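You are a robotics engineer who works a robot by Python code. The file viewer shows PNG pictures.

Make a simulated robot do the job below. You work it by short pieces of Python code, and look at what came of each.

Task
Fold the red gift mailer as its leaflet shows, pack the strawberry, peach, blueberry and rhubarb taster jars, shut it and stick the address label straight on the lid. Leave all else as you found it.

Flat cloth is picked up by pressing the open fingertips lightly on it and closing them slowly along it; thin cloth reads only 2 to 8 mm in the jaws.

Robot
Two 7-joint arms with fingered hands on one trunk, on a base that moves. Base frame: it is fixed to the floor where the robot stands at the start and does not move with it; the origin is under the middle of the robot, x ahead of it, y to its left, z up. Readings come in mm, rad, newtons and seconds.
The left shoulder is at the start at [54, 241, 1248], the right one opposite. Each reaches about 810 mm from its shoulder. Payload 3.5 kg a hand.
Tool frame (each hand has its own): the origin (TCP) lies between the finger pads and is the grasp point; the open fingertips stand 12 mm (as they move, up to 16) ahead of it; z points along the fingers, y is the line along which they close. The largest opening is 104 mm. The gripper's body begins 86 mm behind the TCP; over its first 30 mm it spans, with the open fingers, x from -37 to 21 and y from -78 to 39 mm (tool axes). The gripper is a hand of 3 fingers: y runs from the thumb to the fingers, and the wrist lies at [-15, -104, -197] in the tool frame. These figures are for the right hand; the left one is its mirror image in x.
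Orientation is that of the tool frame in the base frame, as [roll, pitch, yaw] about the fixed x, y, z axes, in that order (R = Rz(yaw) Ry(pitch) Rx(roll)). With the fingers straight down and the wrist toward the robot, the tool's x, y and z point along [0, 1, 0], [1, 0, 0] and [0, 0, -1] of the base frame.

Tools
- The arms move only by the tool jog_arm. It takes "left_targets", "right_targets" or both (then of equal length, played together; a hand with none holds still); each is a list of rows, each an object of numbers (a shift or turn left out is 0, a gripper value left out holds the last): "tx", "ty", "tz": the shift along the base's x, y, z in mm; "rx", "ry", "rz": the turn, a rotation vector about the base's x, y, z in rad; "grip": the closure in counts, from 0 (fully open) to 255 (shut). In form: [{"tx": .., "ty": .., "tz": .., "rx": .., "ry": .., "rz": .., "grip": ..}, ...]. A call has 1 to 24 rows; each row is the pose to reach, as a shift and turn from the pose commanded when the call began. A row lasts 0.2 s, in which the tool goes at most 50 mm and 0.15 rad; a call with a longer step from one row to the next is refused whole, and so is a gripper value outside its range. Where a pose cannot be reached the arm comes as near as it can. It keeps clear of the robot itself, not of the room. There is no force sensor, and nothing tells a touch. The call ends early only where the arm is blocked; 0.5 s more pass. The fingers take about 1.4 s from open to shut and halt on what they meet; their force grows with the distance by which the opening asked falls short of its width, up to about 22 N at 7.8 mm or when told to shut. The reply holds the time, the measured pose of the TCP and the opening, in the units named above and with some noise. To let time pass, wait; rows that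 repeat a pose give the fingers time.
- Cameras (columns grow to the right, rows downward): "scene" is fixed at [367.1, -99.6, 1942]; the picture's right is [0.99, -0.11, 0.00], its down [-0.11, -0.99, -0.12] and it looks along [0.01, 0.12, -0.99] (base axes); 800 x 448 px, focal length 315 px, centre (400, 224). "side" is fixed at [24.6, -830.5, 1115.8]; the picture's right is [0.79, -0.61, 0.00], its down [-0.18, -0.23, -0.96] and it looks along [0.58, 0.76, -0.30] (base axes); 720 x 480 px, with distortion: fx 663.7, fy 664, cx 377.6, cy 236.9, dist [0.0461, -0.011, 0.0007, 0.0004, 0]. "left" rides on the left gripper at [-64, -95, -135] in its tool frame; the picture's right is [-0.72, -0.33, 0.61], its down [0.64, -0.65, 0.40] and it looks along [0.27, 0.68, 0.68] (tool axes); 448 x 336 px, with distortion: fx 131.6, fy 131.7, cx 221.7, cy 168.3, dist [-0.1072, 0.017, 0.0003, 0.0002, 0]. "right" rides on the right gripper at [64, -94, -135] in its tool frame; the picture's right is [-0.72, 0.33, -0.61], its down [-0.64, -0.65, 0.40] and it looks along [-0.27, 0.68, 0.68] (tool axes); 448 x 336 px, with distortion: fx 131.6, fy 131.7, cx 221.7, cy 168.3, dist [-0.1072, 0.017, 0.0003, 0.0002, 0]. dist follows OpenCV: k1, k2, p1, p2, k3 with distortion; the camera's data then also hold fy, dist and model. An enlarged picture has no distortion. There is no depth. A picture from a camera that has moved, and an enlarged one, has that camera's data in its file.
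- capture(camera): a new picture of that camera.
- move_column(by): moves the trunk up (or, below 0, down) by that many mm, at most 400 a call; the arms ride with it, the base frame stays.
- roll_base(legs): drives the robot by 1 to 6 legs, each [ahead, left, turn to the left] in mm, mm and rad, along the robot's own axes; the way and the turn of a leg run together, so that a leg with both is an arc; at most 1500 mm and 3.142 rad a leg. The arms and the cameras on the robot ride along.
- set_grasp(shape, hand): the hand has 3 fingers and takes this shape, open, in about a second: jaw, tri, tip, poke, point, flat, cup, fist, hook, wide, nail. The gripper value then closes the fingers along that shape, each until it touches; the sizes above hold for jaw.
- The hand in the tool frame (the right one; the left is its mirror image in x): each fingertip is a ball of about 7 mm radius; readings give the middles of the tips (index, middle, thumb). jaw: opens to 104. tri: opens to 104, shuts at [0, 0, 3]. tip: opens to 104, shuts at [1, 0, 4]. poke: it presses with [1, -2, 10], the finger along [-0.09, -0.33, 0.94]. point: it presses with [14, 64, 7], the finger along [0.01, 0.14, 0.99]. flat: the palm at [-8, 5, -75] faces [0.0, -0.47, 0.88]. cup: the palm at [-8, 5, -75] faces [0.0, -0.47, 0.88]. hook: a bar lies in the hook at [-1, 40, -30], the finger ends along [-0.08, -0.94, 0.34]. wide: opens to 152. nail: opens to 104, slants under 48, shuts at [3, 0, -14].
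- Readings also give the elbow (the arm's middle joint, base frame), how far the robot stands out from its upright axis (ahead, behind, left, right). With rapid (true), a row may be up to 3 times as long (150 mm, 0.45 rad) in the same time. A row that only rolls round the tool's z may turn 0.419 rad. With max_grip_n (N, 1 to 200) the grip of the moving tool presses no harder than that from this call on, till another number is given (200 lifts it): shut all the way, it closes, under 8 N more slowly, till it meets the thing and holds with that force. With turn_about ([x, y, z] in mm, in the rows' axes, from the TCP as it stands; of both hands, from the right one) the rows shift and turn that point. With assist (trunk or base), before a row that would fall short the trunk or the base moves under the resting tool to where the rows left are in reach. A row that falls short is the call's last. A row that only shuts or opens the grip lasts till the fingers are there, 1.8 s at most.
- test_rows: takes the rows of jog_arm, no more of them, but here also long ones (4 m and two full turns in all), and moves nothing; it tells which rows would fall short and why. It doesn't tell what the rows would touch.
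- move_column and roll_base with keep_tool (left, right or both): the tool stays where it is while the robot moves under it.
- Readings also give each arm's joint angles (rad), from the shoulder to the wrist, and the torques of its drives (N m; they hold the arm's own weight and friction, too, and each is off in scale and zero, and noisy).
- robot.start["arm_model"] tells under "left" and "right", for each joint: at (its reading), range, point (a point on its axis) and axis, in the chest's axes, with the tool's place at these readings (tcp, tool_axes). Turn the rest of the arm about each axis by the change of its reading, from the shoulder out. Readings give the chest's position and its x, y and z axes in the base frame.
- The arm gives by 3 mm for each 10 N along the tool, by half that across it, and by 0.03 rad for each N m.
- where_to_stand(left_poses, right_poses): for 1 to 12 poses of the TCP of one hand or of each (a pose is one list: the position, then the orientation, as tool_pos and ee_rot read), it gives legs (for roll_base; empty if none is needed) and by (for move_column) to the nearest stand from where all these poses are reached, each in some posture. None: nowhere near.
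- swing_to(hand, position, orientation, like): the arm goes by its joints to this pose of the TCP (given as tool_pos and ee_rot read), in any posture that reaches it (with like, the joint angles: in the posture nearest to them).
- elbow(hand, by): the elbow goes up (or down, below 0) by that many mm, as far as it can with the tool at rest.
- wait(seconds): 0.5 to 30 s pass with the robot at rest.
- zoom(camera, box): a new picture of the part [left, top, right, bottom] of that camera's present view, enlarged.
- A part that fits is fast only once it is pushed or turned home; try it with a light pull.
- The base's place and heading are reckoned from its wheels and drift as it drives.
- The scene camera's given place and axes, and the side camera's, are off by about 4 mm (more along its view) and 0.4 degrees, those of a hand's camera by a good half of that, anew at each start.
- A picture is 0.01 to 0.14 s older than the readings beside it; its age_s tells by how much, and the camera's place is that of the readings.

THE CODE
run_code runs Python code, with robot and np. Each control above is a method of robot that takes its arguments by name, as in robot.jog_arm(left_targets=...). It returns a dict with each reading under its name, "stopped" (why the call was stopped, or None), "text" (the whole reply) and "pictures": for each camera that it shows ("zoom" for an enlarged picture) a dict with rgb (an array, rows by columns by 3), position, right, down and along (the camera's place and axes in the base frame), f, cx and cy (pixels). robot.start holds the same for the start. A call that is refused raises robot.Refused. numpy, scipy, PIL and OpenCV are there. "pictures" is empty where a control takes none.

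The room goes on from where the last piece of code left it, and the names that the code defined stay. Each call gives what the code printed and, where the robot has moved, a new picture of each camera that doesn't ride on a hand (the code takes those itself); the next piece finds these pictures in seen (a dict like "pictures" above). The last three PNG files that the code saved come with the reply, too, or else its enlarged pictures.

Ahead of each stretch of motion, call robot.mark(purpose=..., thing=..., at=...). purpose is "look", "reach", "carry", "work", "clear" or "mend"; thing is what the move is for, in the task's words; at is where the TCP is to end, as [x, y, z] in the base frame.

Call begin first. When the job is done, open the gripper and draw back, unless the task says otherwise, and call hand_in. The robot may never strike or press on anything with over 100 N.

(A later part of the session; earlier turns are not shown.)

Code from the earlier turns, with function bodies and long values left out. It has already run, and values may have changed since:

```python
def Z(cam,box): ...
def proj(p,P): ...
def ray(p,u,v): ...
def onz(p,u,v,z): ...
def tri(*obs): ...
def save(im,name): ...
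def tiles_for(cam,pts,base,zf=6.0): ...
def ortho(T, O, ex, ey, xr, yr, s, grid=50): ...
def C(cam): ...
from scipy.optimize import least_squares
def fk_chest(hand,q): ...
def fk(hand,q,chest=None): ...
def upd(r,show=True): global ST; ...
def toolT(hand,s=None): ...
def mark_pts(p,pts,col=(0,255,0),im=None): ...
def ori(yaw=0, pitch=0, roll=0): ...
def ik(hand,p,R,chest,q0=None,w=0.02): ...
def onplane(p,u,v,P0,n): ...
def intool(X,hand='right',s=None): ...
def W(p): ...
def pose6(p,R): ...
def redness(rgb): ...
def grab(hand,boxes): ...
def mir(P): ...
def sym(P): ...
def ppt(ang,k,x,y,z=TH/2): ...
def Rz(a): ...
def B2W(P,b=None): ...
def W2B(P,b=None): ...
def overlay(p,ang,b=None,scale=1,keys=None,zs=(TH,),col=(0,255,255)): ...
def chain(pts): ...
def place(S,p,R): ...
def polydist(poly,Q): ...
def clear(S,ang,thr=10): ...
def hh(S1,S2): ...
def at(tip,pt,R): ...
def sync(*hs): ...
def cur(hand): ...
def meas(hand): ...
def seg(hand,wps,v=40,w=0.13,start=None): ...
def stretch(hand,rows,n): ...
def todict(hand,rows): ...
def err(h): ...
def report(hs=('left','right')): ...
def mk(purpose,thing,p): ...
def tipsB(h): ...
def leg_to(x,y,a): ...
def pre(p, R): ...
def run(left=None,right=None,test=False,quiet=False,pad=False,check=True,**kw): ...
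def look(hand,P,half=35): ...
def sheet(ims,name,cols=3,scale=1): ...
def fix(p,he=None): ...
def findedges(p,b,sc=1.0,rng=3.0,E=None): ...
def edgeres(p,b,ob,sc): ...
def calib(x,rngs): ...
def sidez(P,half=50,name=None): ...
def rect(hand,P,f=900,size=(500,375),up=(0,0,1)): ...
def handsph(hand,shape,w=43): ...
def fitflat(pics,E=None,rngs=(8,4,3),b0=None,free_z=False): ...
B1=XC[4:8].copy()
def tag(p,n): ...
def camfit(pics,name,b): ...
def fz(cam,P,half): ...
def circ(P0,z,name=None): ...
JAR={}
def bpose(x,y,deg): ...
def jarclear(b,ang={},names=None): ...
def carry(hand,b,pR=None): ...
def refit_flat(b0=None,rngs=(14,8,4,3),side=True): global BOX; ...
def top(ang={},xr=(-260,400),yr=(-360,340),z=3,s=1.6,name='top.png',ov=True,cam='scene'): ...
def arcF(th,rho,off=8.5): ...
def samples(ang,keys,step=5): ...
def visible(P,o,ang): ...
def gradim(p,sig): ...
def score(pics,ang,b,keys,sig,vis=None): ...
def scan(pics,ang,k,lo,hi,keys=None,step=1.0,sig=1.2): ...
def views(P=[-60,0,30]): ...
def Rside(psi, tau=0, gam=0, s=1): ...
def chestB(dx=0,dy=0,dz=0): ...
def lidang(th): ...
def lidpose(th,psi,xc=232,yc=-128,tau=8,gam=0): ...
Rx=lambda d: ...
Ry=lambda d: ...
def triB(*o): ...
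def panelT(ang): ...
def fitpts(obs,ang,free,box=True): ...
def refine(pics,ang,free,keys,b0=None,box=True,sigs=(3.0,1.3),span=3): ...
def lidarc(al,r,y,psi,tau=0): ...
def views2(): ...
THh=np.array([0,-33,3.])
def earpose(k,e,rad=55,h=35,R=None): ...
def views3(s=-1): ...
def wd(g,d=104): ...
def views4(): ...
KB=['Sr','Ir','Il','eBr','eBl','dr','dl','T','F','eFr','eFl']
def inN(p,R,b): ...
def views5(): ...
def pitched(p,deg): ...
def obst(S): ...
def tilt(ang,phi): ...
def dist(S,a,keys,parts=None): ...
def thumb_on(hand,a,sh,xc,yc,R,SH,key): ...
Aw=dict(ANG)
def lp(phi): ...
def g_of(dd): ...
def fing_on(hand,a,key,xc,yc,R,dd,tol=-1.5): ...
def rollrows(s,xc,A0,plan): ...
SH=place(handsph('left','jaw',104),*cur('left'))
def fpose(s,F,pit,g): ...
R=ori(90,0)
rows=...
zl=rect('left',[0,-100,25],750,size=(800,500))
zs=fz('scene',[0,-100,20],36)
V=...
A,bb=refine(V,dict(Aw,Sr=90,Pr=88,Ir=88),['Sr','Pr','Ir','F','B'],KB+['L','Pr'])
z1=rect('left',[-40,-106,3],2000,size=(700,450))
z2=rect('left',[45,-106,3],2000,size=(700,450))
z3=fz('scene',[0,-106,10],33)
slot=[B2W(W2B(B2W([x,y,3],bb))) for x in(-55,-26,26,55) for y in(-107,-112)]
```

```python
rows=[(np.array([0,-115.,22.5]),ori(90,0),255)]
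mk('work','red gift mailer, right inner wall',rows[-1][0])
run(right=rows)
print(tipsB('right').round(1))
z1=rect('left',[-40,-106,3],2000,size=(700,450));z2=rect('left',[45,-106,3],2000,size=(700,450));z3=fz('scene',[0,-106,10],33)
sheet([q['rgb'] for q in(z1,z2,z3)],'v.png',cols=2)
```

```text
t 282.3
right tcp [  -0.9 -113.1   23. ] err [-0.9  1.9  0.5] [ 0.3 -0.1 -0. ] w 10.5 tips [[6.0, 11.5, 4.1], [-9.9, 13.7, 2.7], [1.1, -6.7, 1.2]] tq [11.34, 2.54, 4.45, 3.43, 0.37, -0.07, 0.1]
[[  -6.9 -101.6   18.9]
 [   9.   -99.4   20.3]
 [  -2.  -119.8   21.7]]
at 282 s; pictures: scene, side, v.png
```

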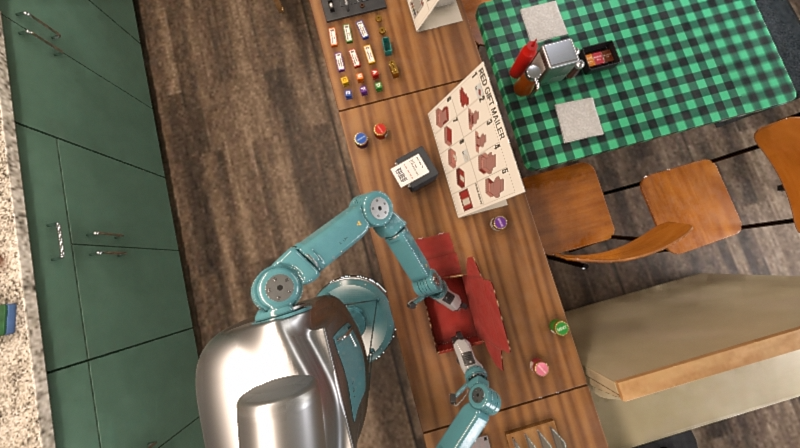

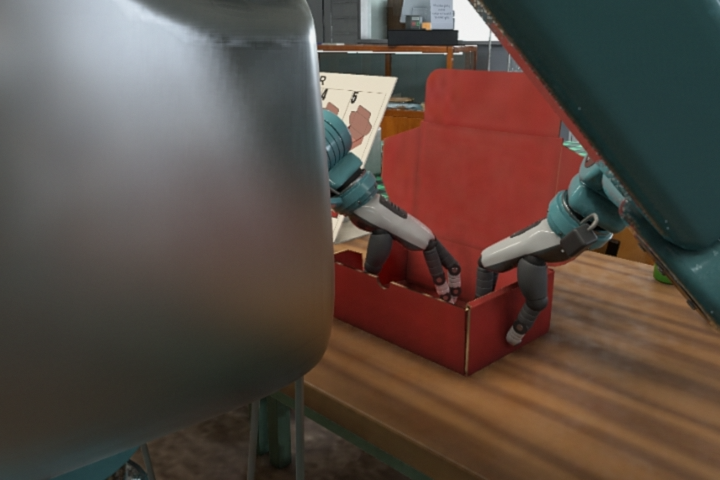

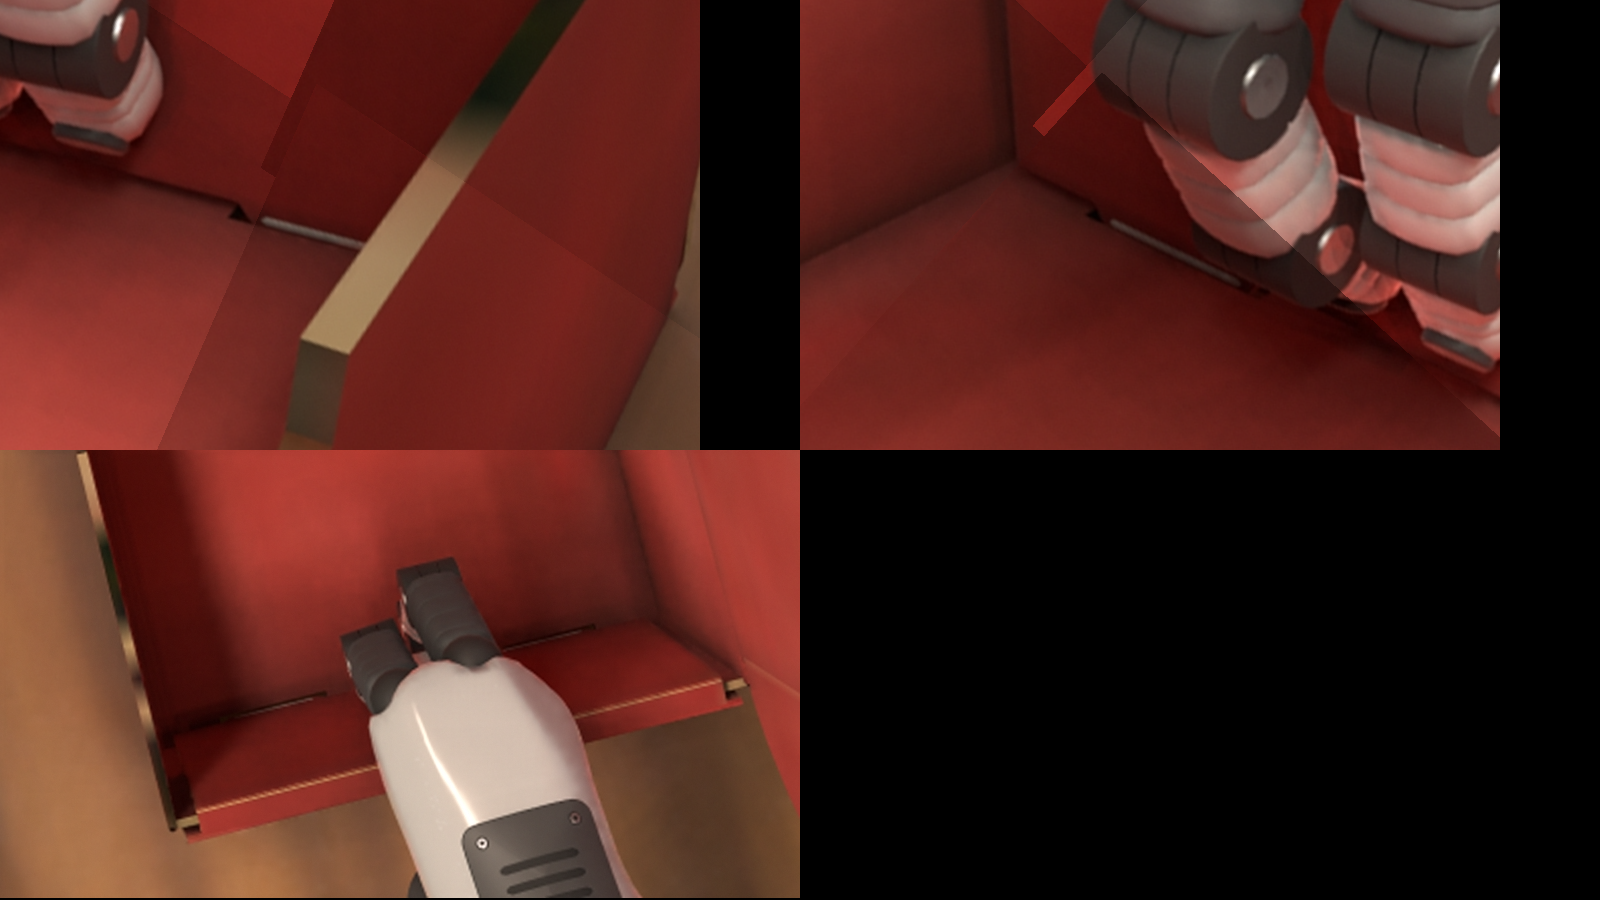

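```python
V=[rect('right',[0,-100,50],420,size=(720,480)),fz('scene',[0,-20,40],110),rect('left',[0,-108,25],620,size=(720,480)),fz('side',[0,-70,60],150)]
A,bb=refine(V,dict(Aw,Sr=90,Pr=90,Ir=90),['F','B','eBl','eFl'],KB+['L','Pr'],b0=bb)
BOX=bb.copy();ANG=dict(A);print('in B1',W2B(BOX[:3],B1).round(1),np.degrees(BOX[3]-B1[3]).round(1))
bN=bpose(-20,-90,0)
pR,RRr=cur('right');pL,Rl=cur('left');print(pR,meas('right')[0],meas('left')[0])
def rolled(p,R,deg,c=(0,-117,0)):
    c=np.array(c,float);G=Rx(deg);return c+G@(np.array(p,float)-c),G@R
pn=meas('right')[0]+[0,0,-1]
Rn=ori(90,0)
w1=inN(pn,Rn,bpose(-19,-62,-1));p2=rolled(pn,Rn,8)[0];w2=inN(p2,ori(90,16),bN)
Rr=[(pR,RRr,None)]*3+seg('right',[w1,w2],v=14,w=0.07)
RWl=ori(-90,45)
pw,Rw_=inN(at(THh,(5,318,60),RWl),RWl,bN)
Lr=seg('left',[(pL+[0,2,40],Rl,None,22),([0,56,118],ori(-52,6),130,40),([3,160,135],ori(-75,30),130,40),(pw,Rw_,130,40)],w=0.145)
print(len(Lr),len(Rr),pw)
for p,R,g in Lr: print(p.round(),clear(place(handsph('left','jaw',80),p,R),ANG,12))
run(left=Lr,right=Rr,pad=True,test=True)
```

```text
{'F': 86.9, 'B': 86.0, 'eBl': 87.8, 'eFl': 89.6} move [2.5 0.9 0. ] -1.2 score 790
in B1 [-18.6 -26.2   0. ] -3.3
[  -0.0992135  -115.88020292   22.5       ] [  -1.04206969 -114.03735455   22.95953567] [-2.26165216 44.4125196  12.85953567]
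11 10 [ -9.88517538 232.84716267  85.45584412]
[-4. 46. 27.] []
[-4. 47. 47.] []
[-2. 52. 82.] []
[  0.  56. 118.] []
[  1.  82. 122.] []
[  2. 108. 126.] []
[  2. 134. 131.] []
[  3. 160. 135.] []
[ -1. 184. 118.] []
[ -6. 209. 102.] []
[-10. 233.  85.] []
every row is in reach
at 282 s; pictures: scene, side, 1029_zoom.png, 1030_zoom.png, 1031_zoom.png
```

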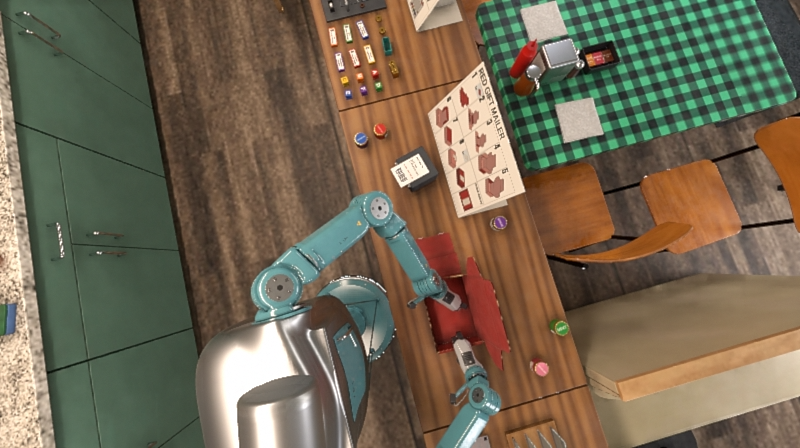

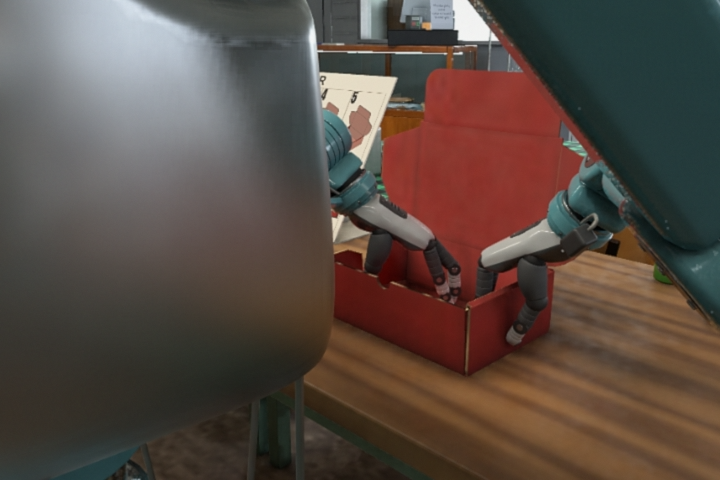

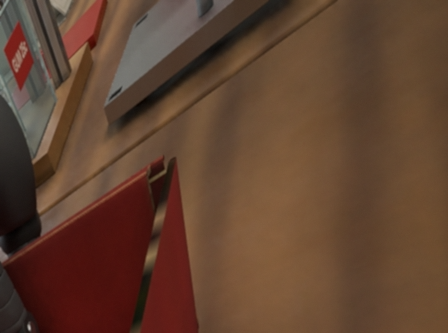

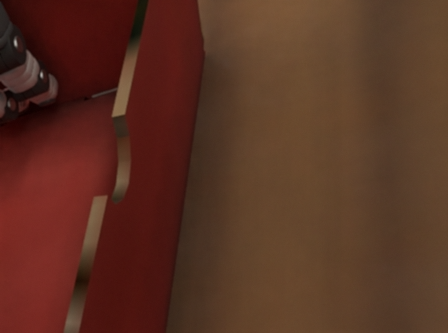

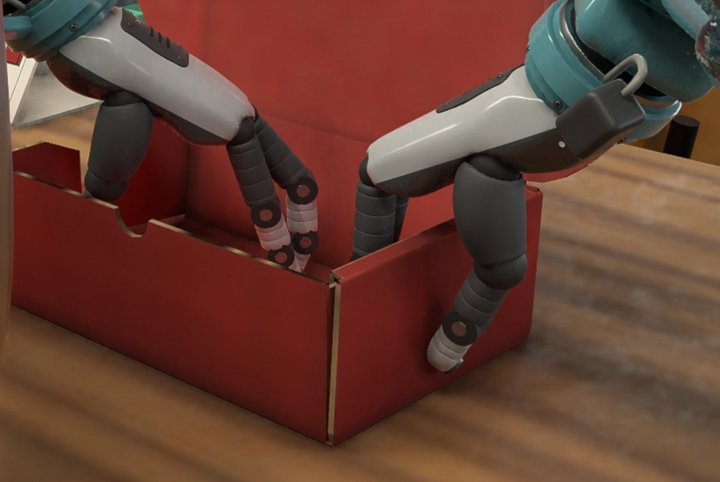

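```python
w1=inN(pn,Rn,bN)
Rr=[(pR,RRr,None)]*3+seg('right',[w1],v=12)+seg('right',[w2],v=14,w=0.07,start=w1)
pw,Rw_=inN(at(THh,(5,330,70),RWl),RWl,bN)
Lr=seg('left',[(pL+[0,2,40],Rl,None,22),([0,56,118],ori(-52,6),130,40),([3,160,140],ori(-75,30),130,40),(pw,Rw_,130,40)],w=0.145)
print(len(Lr),len(Rr))
mk('work','red gift mailer, left end wall',w2[0])
run(left=Lr,right=Rr,pad=True)
BOX=bN.copy()
V=[rect('right',[0,0,50],300,size=(720,480)),fz('scene',[0,60,40],120),rect('left',[0,200,30],380,size=(720,480)),fz('side',[0,0,60],220)]
An=dict(ANG,roll=7,lift=117*np.sin(np.radians(7)))
A,bb=refine(V,An,['roll','lift','pitch'],KB+['L','Pr','Sl'],span=5)
sheet([overlay(p,A,bb) for p in V],'v.png',cols=2)
```

```text
11 13
t 286.2
left tcp [-12.8 245.4  97.6] err [-2.3  0.5  2.1] [ 0.1 -0.1  0.1] w 50.9 tips [[-6.1, 32.4, 3.9], [10.6, 32.6, 3.6], [-0.7, -34.6, 2.8]] tq [15.27, 2.25, 2.07, -1.39, 0.88, 0.54, 0.03]
right tcp [   7.3 -180.7   23.1] err [-0.8  0.   0.9] [-0.3 -0.1  0.2] w 10.6 tips [[4.9, 11.3, 4.1], [-10.5, 12.5, 3.4], [-0.5, -5.6, 0.9]] tq [10.81, 3.1, 3.75, 3.88, 0.91, -0.02, 0.13]
{'roll': 1.9, 'lift': 4.9, 'pitch': -1.0} move [-0.7 -0.5  0. ] 0.9 score 1371
at 286 s; pictures: scene, side, v.png
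```

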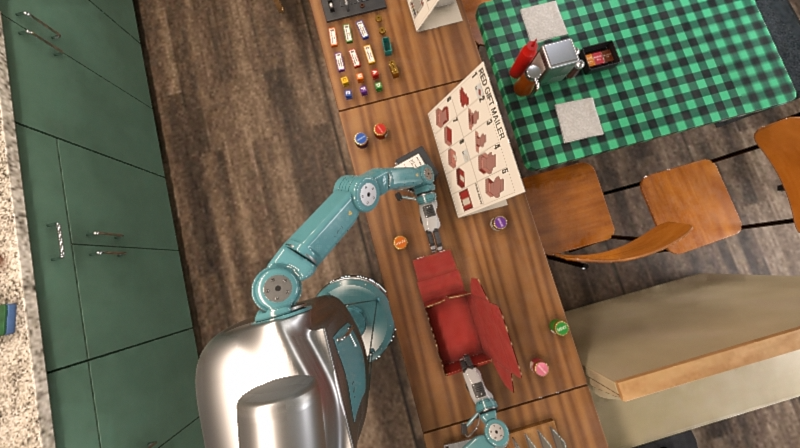

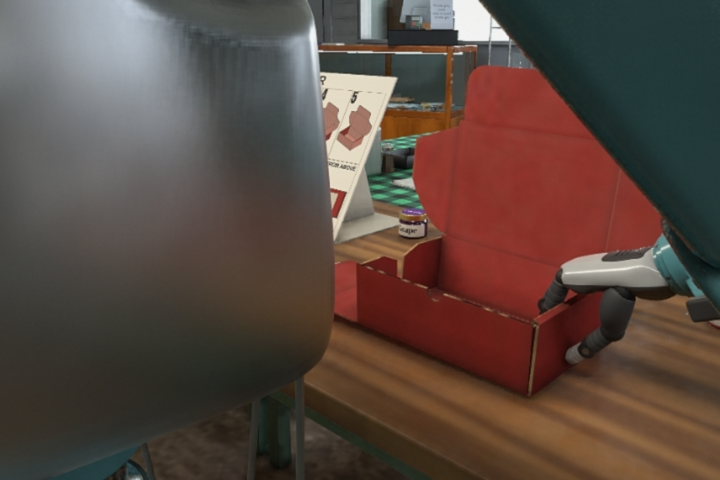

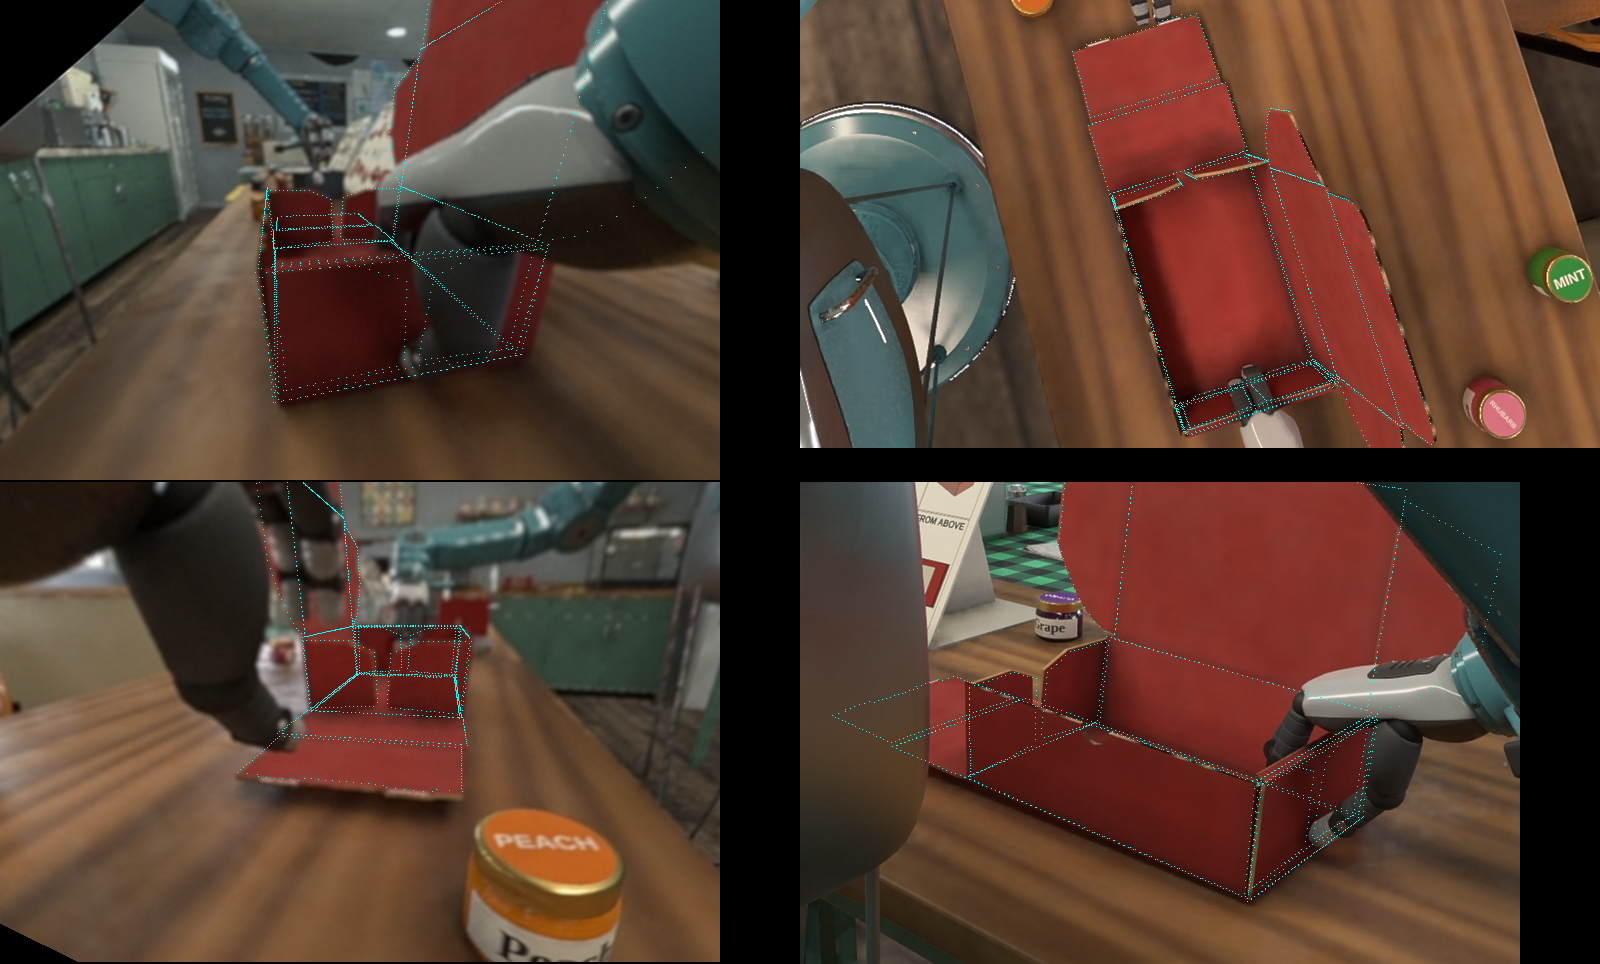

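```python
def obstL(S):
    P=lambda x,y,z:W2B(B2W([x,y,z],B1))
    O={'disp':np.array([[*P(x,y,z),5] for x in range(-30,111,20) for y in(435,470,520) for z in(30,60)]+[[*P(-60,y,62),5] for y in(450,490,530)])}
    for nm,Pj in JAR.items():
        q=W2B(Pj);O[nm]=np.array([[q[0],q[1],z,27] for z in(15,25)])
    return hh(S,O)
p,R=cur('right')
p3=rolled(p,R,6)[0]
Rr=seg('right',[(p3,ori(90,23))],w=0.045)
RWl=ori(-90,45);SLh=handsph('left','jaw',51)
Lr=seg('left',[(at(THh,(5,296,36),RWl),RWl,None)],v=17)
for q,R,g in Lr: print(q.round(),obstL(place(SLh,q,R)))
mk('work','red gift mailer, left end wall',p3)
run(left=Lr,right=Rr,pad=True)
V=[rect('right',[0,0,50],300,size=(720,480)),fz('scene',[0,60,40],120),rect('left',[0,220,40],420,size=(720,480)),fz('side',[0,0,60],220)]
An=dict(ANG,roll=7,lift=117*np.sin(np.radians(7)))
A,bb=refine(V,An,['roll','lift','pitch'],KB+['L','Pr','Sl'],span=5)
sheet([overlay(p,A,bb) for p in V],'v.png',cols=2)
print([W2B(B2W(ppt(A,'Il',x,271,0),bb)).round(1) for x in(-70,0,70)])
```

```text
[  5. 297.  84.] (37, 'body', 'disp')
[  5. 286.  73.] (28, 'body', 'disp')
[  5. 275.  61.] (23, 'body', 'disp')
t 287.3
left tcp [  5.1 275.7  62.5] err [0.1 0.9 1. ] [0.  0.1 0.1] w 50.9 tips [[-6.1, 32.4, 3.9], [10.6, 32.6, 3.6], [-0.7, -34.6, 2.8]] tq [15.29, 2.32, 2.07, -1.36, 0.89, 0.53, -0.01]
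right tcp [  -2.4 -119.5   24.3] err [-1.4 -0.   2.2] [-0.1  0.1  0.1] w 10.4 tips [[4.8, 13.6, 4.2], [-10.5, 12.5, 3.4], [-0.5, -5.6, 0.9]] tq [10.86, 3.31, 3.73, 3.56, 1.13, -0.24, 0.05]
{'roll': 8.9, 'lift': 20.8, 'pitch': -1.4} move [-0.1 -1.4  0. ] 0.2 score 1304
[array([-70.9, 266.1,  62.6]), array([ -0.9, 266.6,  60.9]), array([ 69.1, 267.1,  59.2])]
at 287 s; pictures: scene, side, v.png
```

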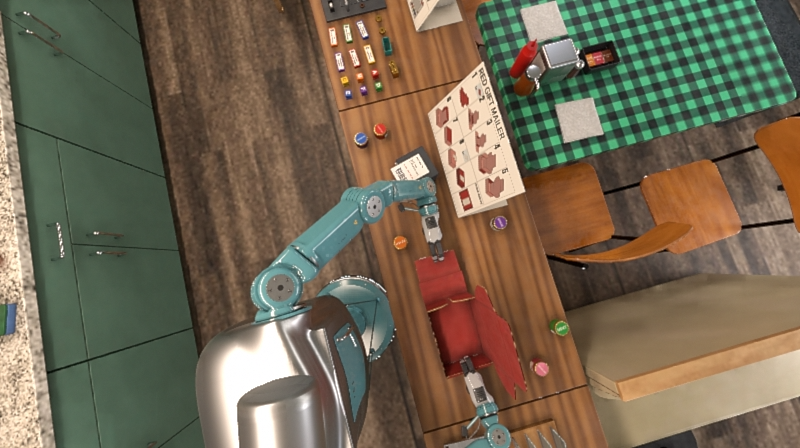

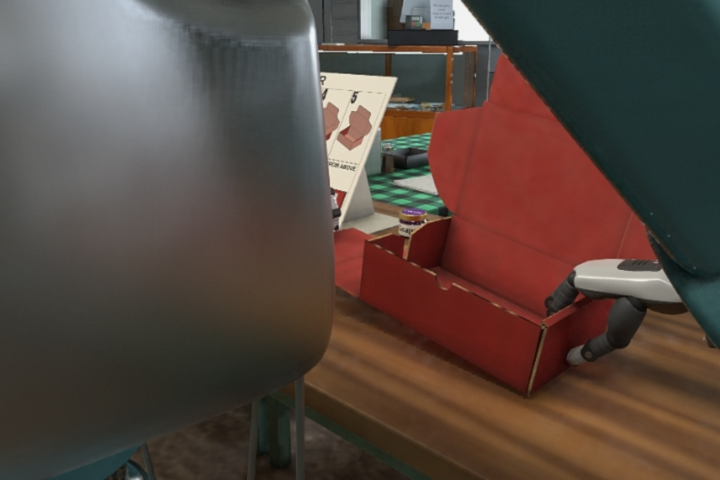

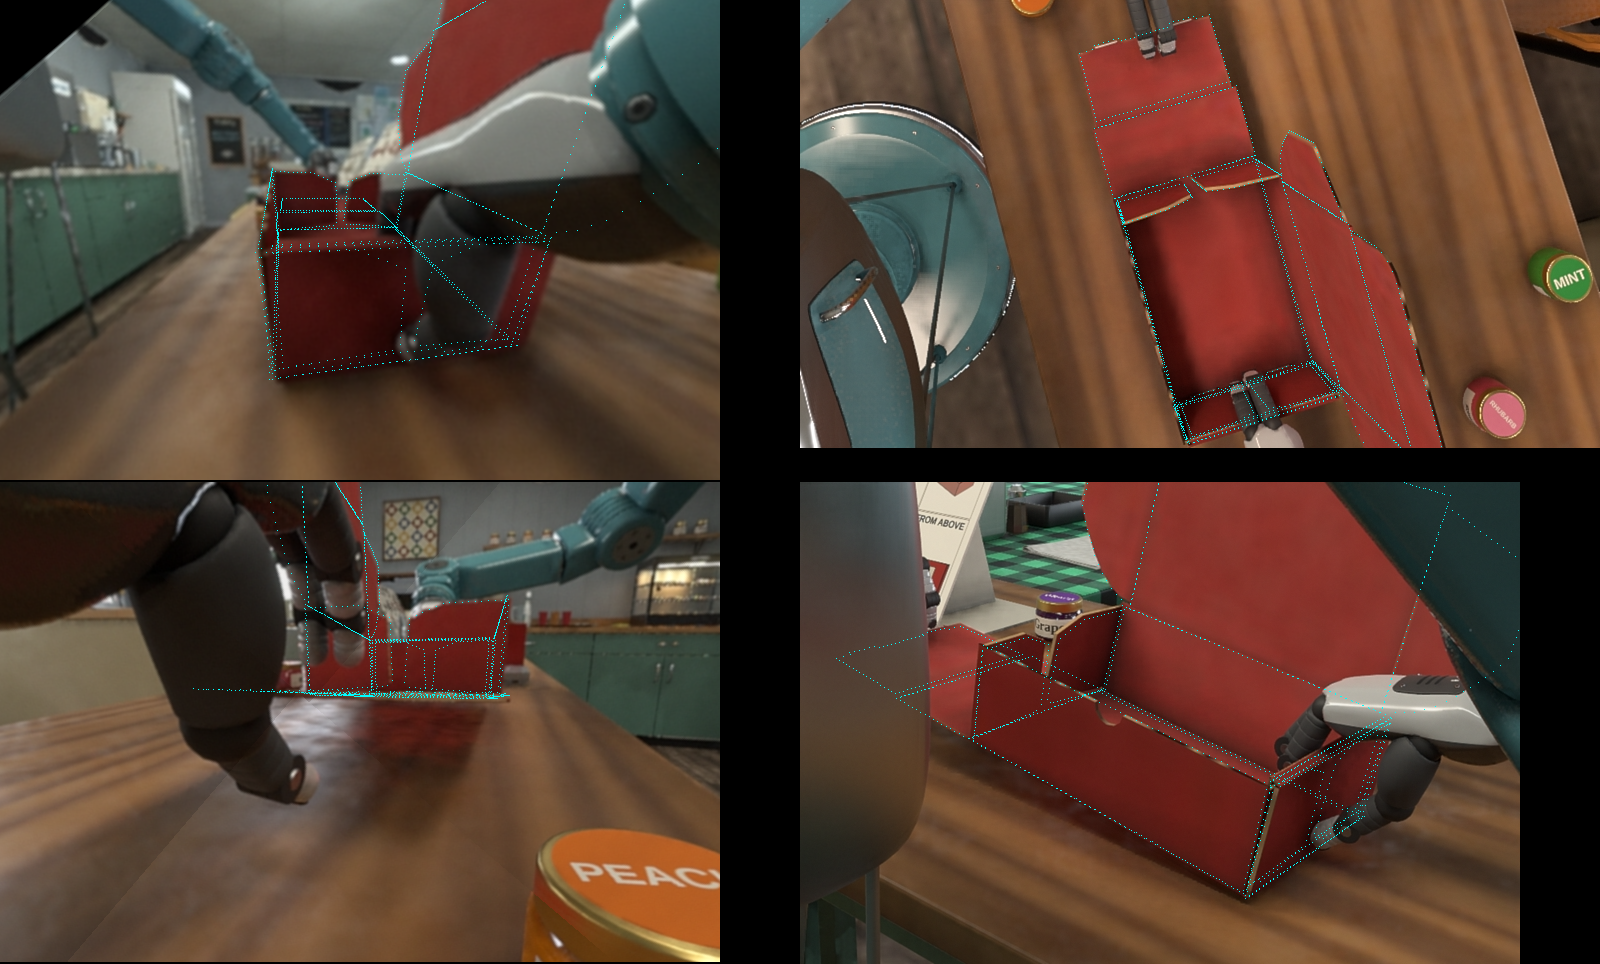

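```python
BOX=bb.copy();At=dict(A)
Lr=seg('left',[(at(THh,(10,268,27),RWl),RWl,None,20),(at(THh,(12,243,24),RWl),RWl,None,14)])
for q,R,g in Lr: S=place(SLh,q,R);print(q.round(),clear(S,At,10),obstL(S))
p,R=cur('right')
RHr=ori(45,0);pHr=np.array([0,-46,7.])
Rr=[(p,R,None)]*len(Lr)+[(p+[0,0,1],ori(90,22),215),(p+[0,-1,10],ori(90,17),180)]
Rr+=seg('right',[(p+[0,-4,38],ori(90,11),150,30),(p+[0,-8,72],ori(88,5),100,36),([0,-110,112],ori(79,0),0,35),([0,-66,112],ori(58,0),0,25),([0,-48,80],RHr,0,30),(pHr+[0,0,22],RHr,0,26),(pHr,RHr,0,8)],w=0.145,start=Rr[-1][:2])
for i,(q,R,g) in enumerate(Rr[len(Lr):]):
    w=min(10+15*(i+1),wd(g));print(q.round(),round(w),clear(place(handsph('right','jaw',w),q,R),At,6))
run(left=Lr,right=Rr,pad=True,test=True)
```

```text
[  8. 261.  57.] [] (27, 'body', 'disp')
[ 10. 247.  52.] [('index', 'Il', 8.2), ('mid', 'Il', 8.6)] (34, 'body', 'disp')
[ 11. 234.  51.] [('index', 'Il', 8.7), ('mid', 'Il', 9.1)] (38, 'cam', 'peach')
[ 12. 222.  49.] [('thumb', 'Il', 4.0), ('index', 'Pl', 9.4), ('index', 'Il', 9.2), ('mid', 'Pl', 9.8), ('mid', 'Il', 9.6)] (31, 'cam', 'peach')
[  -1. -118.   23.] 16 [('thumb', 'Sr', 5.6), ('index', 'eFr', 3.9), ('index', 'Sr', 5.7), ('index', 'Pr', 5.3), ('index', 'Ir', -1.0), ('mid', 'eBr', 3.9), ('mid', 'Sr', 5.7), ('mid', 'Pr', 5.5), ('mid', 'Ir', -1.0)]
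[  -1. -119.   32.] 31 []
[  -1. -122.   60.] 43 []
[  -1. -126.   94.] 63 []
[  -1. -118.  103.] 85 []
[   0. -110.  112.] 100 []
[  0. -95. 112.] 104 []
[  0. -81. 112.] 104 []
[  0. -66. 112.] 104 []
[  0. -57.  96.] 104 []
[  0. -48.  80.] 104 []
[  0. -47.  54.] 104 []
[  0. -46.  29.] 104 [('index', 'floor', -4.0), ('mid', 'floor', -1.9)]
[  0. -46.  22.] 104 [('thumb', 'floor', 1.4), ('index', 'floor', -7.7), ('mid', 'floor', -8.0)]
[  0. -46.  14.] 104 [('thumb', 'table', 3.3), ('thumb', 'floor', -5.8), ('index', 'table', 2.3), ('index', 'floor', -8.2), ('mid', 'table', 2.3), ('mid', 'floor', -7.4)]
[  0. -46.   7.] 104 [('thumb', 'table', -4.0), ('thumb', 'floor', -5.9), ('index', 'table', -5.0), ('index', 'floor', -8.2), ('mid', 'table', -5.0), ('mid', 'floor', -5.7)]
every row is in reach
at 287 s; pictures: scene, side
```

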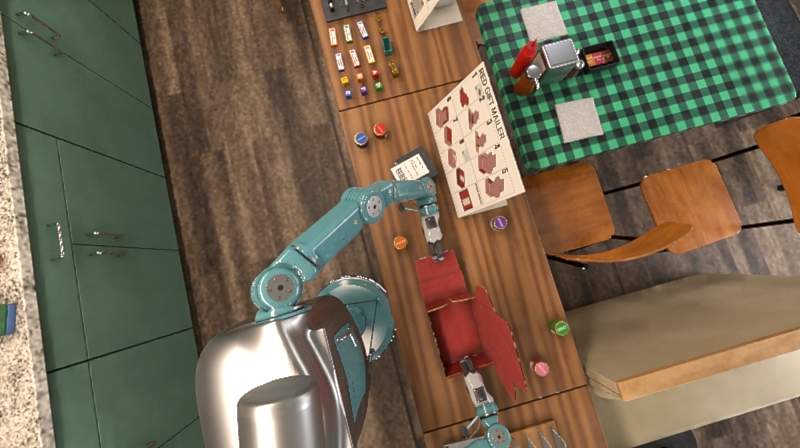

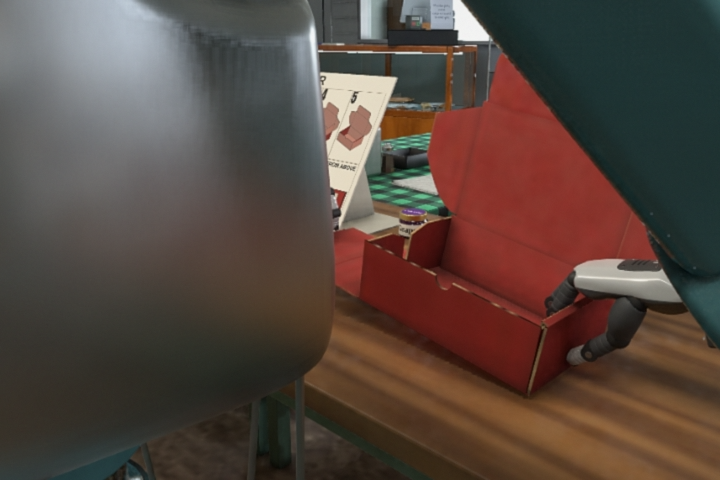

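```python
Lr[-1]=(at(THh,(12,240,24),RWl),RWl,None)
mk('reach','red gift mailer, left end wall and floor',Lr[-1][0])
k=len(Lr)+9
run(left=Lr,right=Rr[:k],pad=True)
V=[rect('right',[0,-60,40],350,size=(720,480)),fz('scene',[0,60,40],120),rect('left',[0,220,40],420,size=(720,480)),fz('side',[0,0,60],220)]
A,bb=refine(V,At,['roll','lift','pitch'],KB+['L','Pr','Sl'],span=4)
sheet([overlay(p,A,bb) for p in V],'v.png',cols=2)
print([W2B(B2W(ppt(A,'Il',x,271,0),bb)).round(1) for x in(-70,0,70)])
```

```text
t 290.4
left tcp [ 11.7 219.8  50.7] err [-0.3  1.   1.2] [ 0.  -0.1  0.2] w 51.6 tips [[-6.1, 32.4, 3.9], [10.6, 32.6, 3.6], [-0.7, -34.6, 2.8]] tq [15.56, 0.43, 2.35, -0.25, 1.04, 0.71, 0.04]
right tcp [ -1.3 -65.5 114.9] err [-1.3  0.5  2.9] [-0.1 -0.  -0. ] w 96.7 tips [[6.0, 57.3, 3.4], [-11.1, 59.3, 4.0], [-1.5, -63.3, 0.0]] tq [9.18, 1.68, 4.09, 3.89, 0.45, 0.97, 0.12]
{'roll': 5.3, 'lift': 11.4, 'pitch': -4.4} move [ 8.2 10.8  0. ] -2.6 score 564
[array([-49.6, 283.6,  35.8]), array([ 20.1, 281. ,  30.5]), array([ 89.9, 278.3,  25.2])]
at 293 s; pictures: scene, side, v.png
```

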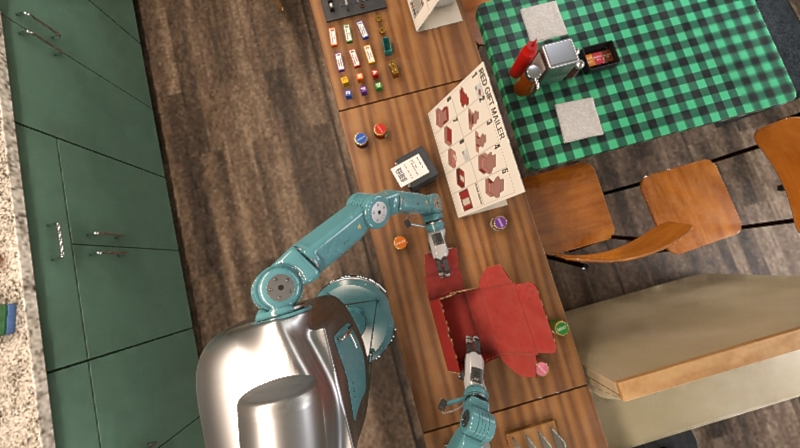

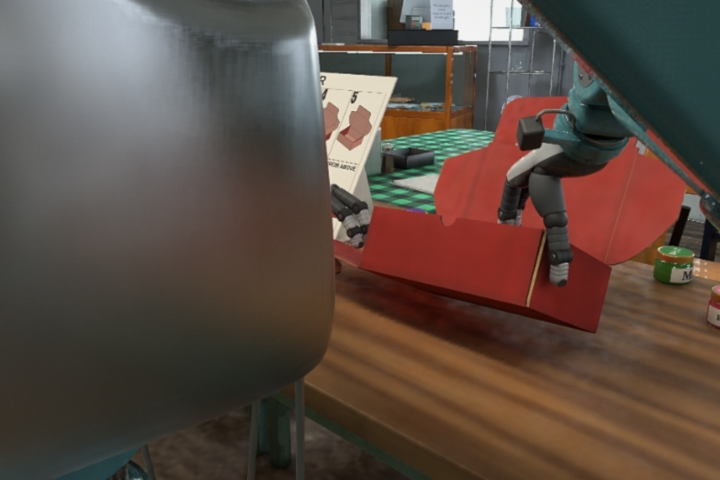

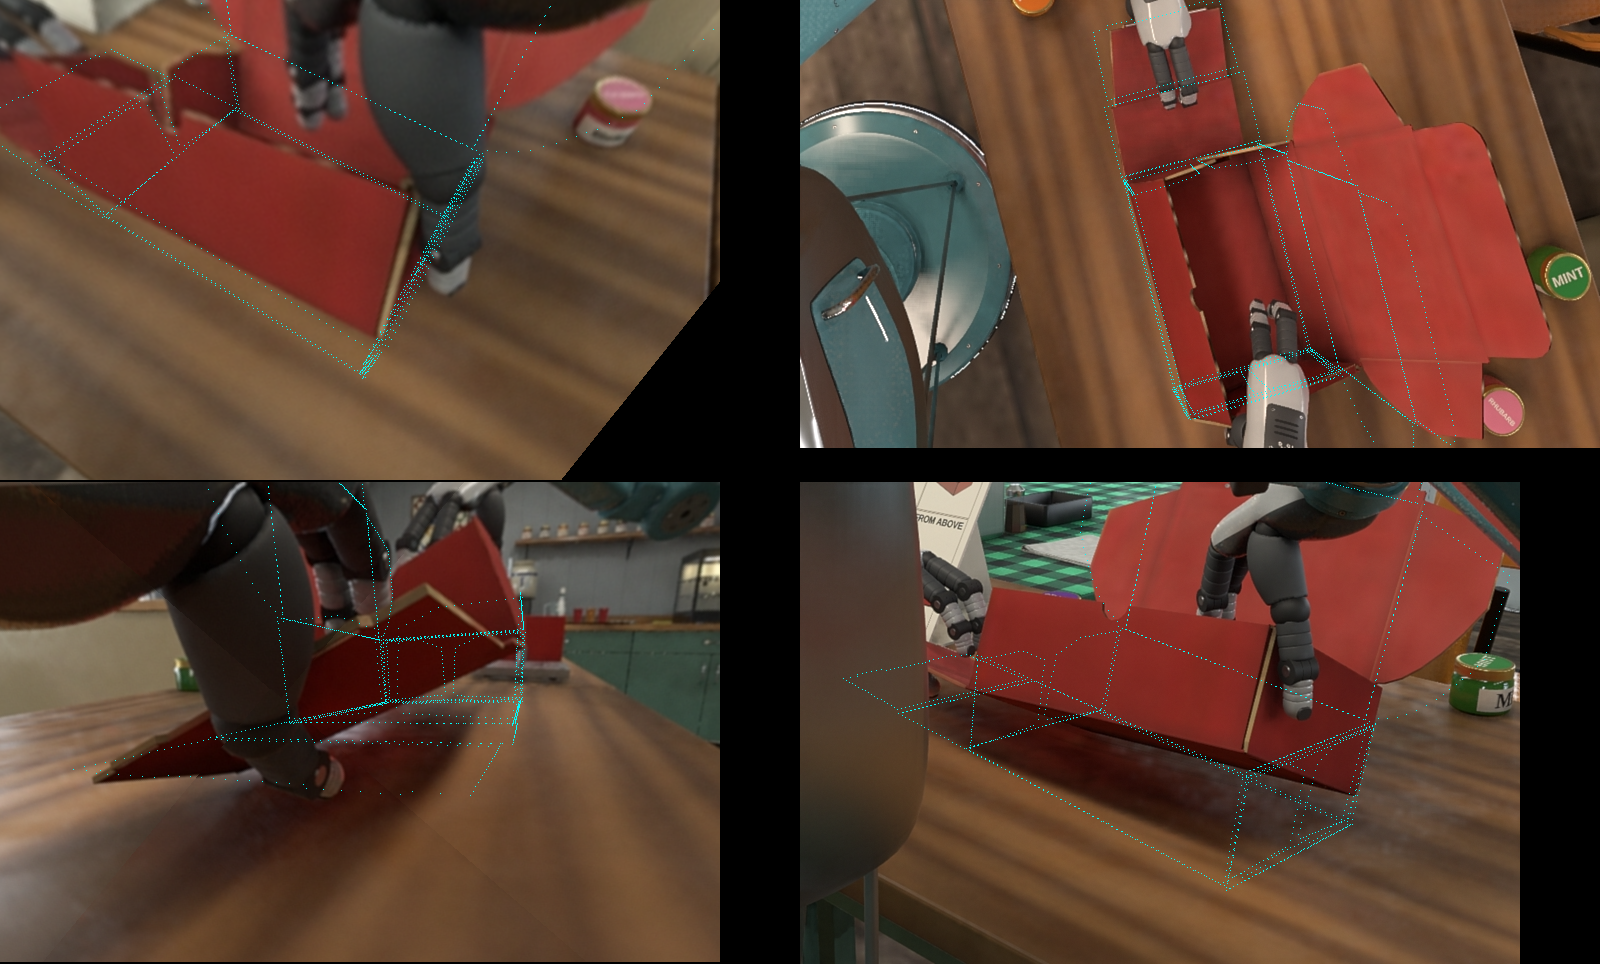

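```python
Vs=V[3];Vc=V[1];Vr=V[0];Vl=V[2]
def fit6(obs,ang,free,b0):
    def un(x):
        a=dict(ang);a.update(dict(zip(free,x[3:])));return a,b0+[x[0],x[1],0,np.radians(x[2])]
    def f(x):
        a,b=un(x);return np.concatenate([proj(p,B2W(ppt(a,k,*xy),b))[0]-np.array(uv) for p,k,xy,uv in obs])
    s=least_squares(f,np.r_[0,0,0,[ang.get(k,0) for k in free]].astype(float));a,b=un(s.x)
    print({k:round(float(a[k]),1) for k in free},'move',W2B(b[:3]).round(1),np.degrees(b[3]-BOX[3]).round(1),'res',s.fun.round());return a,b
obs=[(Vs,'F',(-152,-112.5),(1273-800,627-482)),(Vs,'F',(-76.5,-112.5),(1245-800,751-482)),(Vs,'F',(-152,112.5),(993-800,588-482)),(Vs,'Sr',(77.7,-115.5),(1357-800,796-482)),
     (Vc,'F',(-152,112.5),(1165-800,180)),(Vc,'L',(301,105.3),(1411-800,127)),(Vc,'L',(301,-105.3),(1489-800,358)),(Vc,'B',(152,112.5),(1288-800,143)),
     (Vr,'F',(-76.5,-112.5),(377,335)),(Vr,'F',(-152,-112.5),(409,195))]
A,bb=fit6(obs,dict(ANG,pitch=-27,lift=80,roll=0),['pitch','lift','roll'],BOX)
A,bb=refine(V,A,['roll','lift','pitch','Sl','B'],KB+['L','Pr','Sl'],b0=bb,span=3)
sheet([overlay(p,A,bb) for p in V],'v.png',cols=2)
for k,xy in [('floor',(-76.5,-115.5)),('floor',(76.5,-115.5)),('floor',(76.5,115.5)),('floor',(-76.5,115.5)),('Il',(70.6,271)),('Il',(0,271)),('Il',(-70.6,271)),('Sr',(-77.7,-191.3)),('T',(369.8,0))]:
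    print(k,xy,W2B(B2W(ppt(A,k,*xy,0),bb)).round(1))
print(tipsB('right').round(1),tipsB('left').round(1))
```

```text
{'pitch': -27.8, 'lift': 79.3, 'roll': -4.5} move [11.5 10.   0. ] -0.8 res [ 1. -1.  0.  2.  3.  1. -1.  1. -1.  1. -4. -2. -1.  4.  3. -3. -3.  1.  1. -2.]
{'roll': -5.4, 'lift': 78.3, 'pitch': -27.3, 'Sl': 6.5, 'B': 85.8} move [12.1 11.   0. ] -1.8 score 1158
floor (-76.5, -115.5) [ -68.2 -101.5   88.5]
floor (76.5, -115.5) [  67.4 -112.5   18.5]
floor (76.5, 115.5) [ 74.8 117.4  -3.2]
floor (-76.5, 115.5) [-60.8 128.3  66.8]
Il (70.6, 271) [ 82.6 272.9   0.6]
Il (0, 271) [ 20.  278.   32.9]
Il (-70.6, 271) [-42.5 283.   65.2]
Sr (-77.7, -191.3) [-33.6 -97.6 157.5]
T (369.8, 0) [227.4  20.9 257. ]
[[  24.   -13.7  111.4]
 [  39.6  -21.1  110.8]
 [ -33.5 -119.9  115. ]] [[  5.6 194.1  70.8]
 [ 22.3 194.2  71.2]
 [ 11.  242.3  24.2]]
at 293 s; pictures: v.png
```

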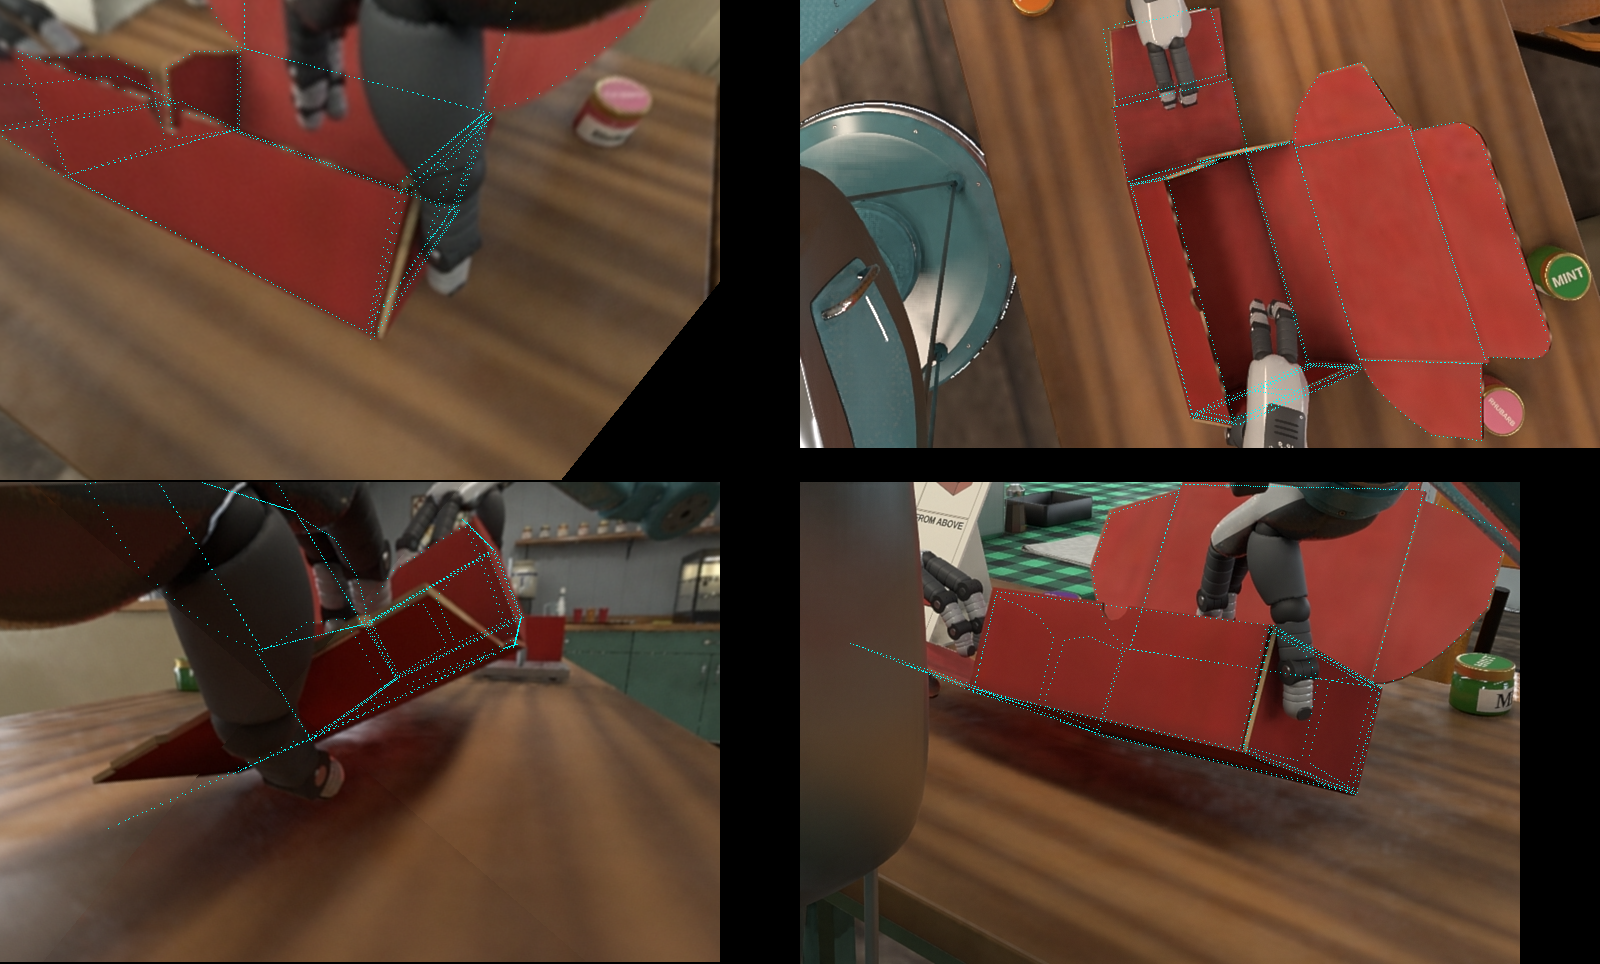

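```python
p,R=cur('right');TJ=np.array([0,-59.8,2.]);T0=p+R@TJ;print(T0)
rows=[(at(TJ,T0+d,R_),R_,None) for d,R_ in [((-5,-1,-9),R),((-10,-3,-20),R),((-14,-6,-32),R),((-17,-10,-44),R),((-19,-15,-56),R),((-20,-21,-67),R)]]
mk('mend','red gift mailer',rows[-1][0])
run(right=rows)
V=[rect('right',[0,-60,40],350,size=(720,480)),fz('scene',[0,60,40],120),rect('left',[0,220,40],420,size=(720,480)),fz('side',[0,0,60],220)]
sheet([p['rgb'] for p in V],'v.png',cols=2)
```

```text
[ -31.689172   -116.71327615  110.        ]
t 295.0
right tcp [-20.8 -86.8  47.1] err [-0.8  0.2  2.1] [-0.1 -0.  -0. ] w 100.2 tips [[6.0, 57.3, 3.4], [-11.1, 59.3, 4.0], [0.4, -59.3, 2.1]] tq [8.17, 2.88, 3.98, 3.42, 0.19, 0.56, 0.1]
at 295 s; pictures: scene, side, v.png
```

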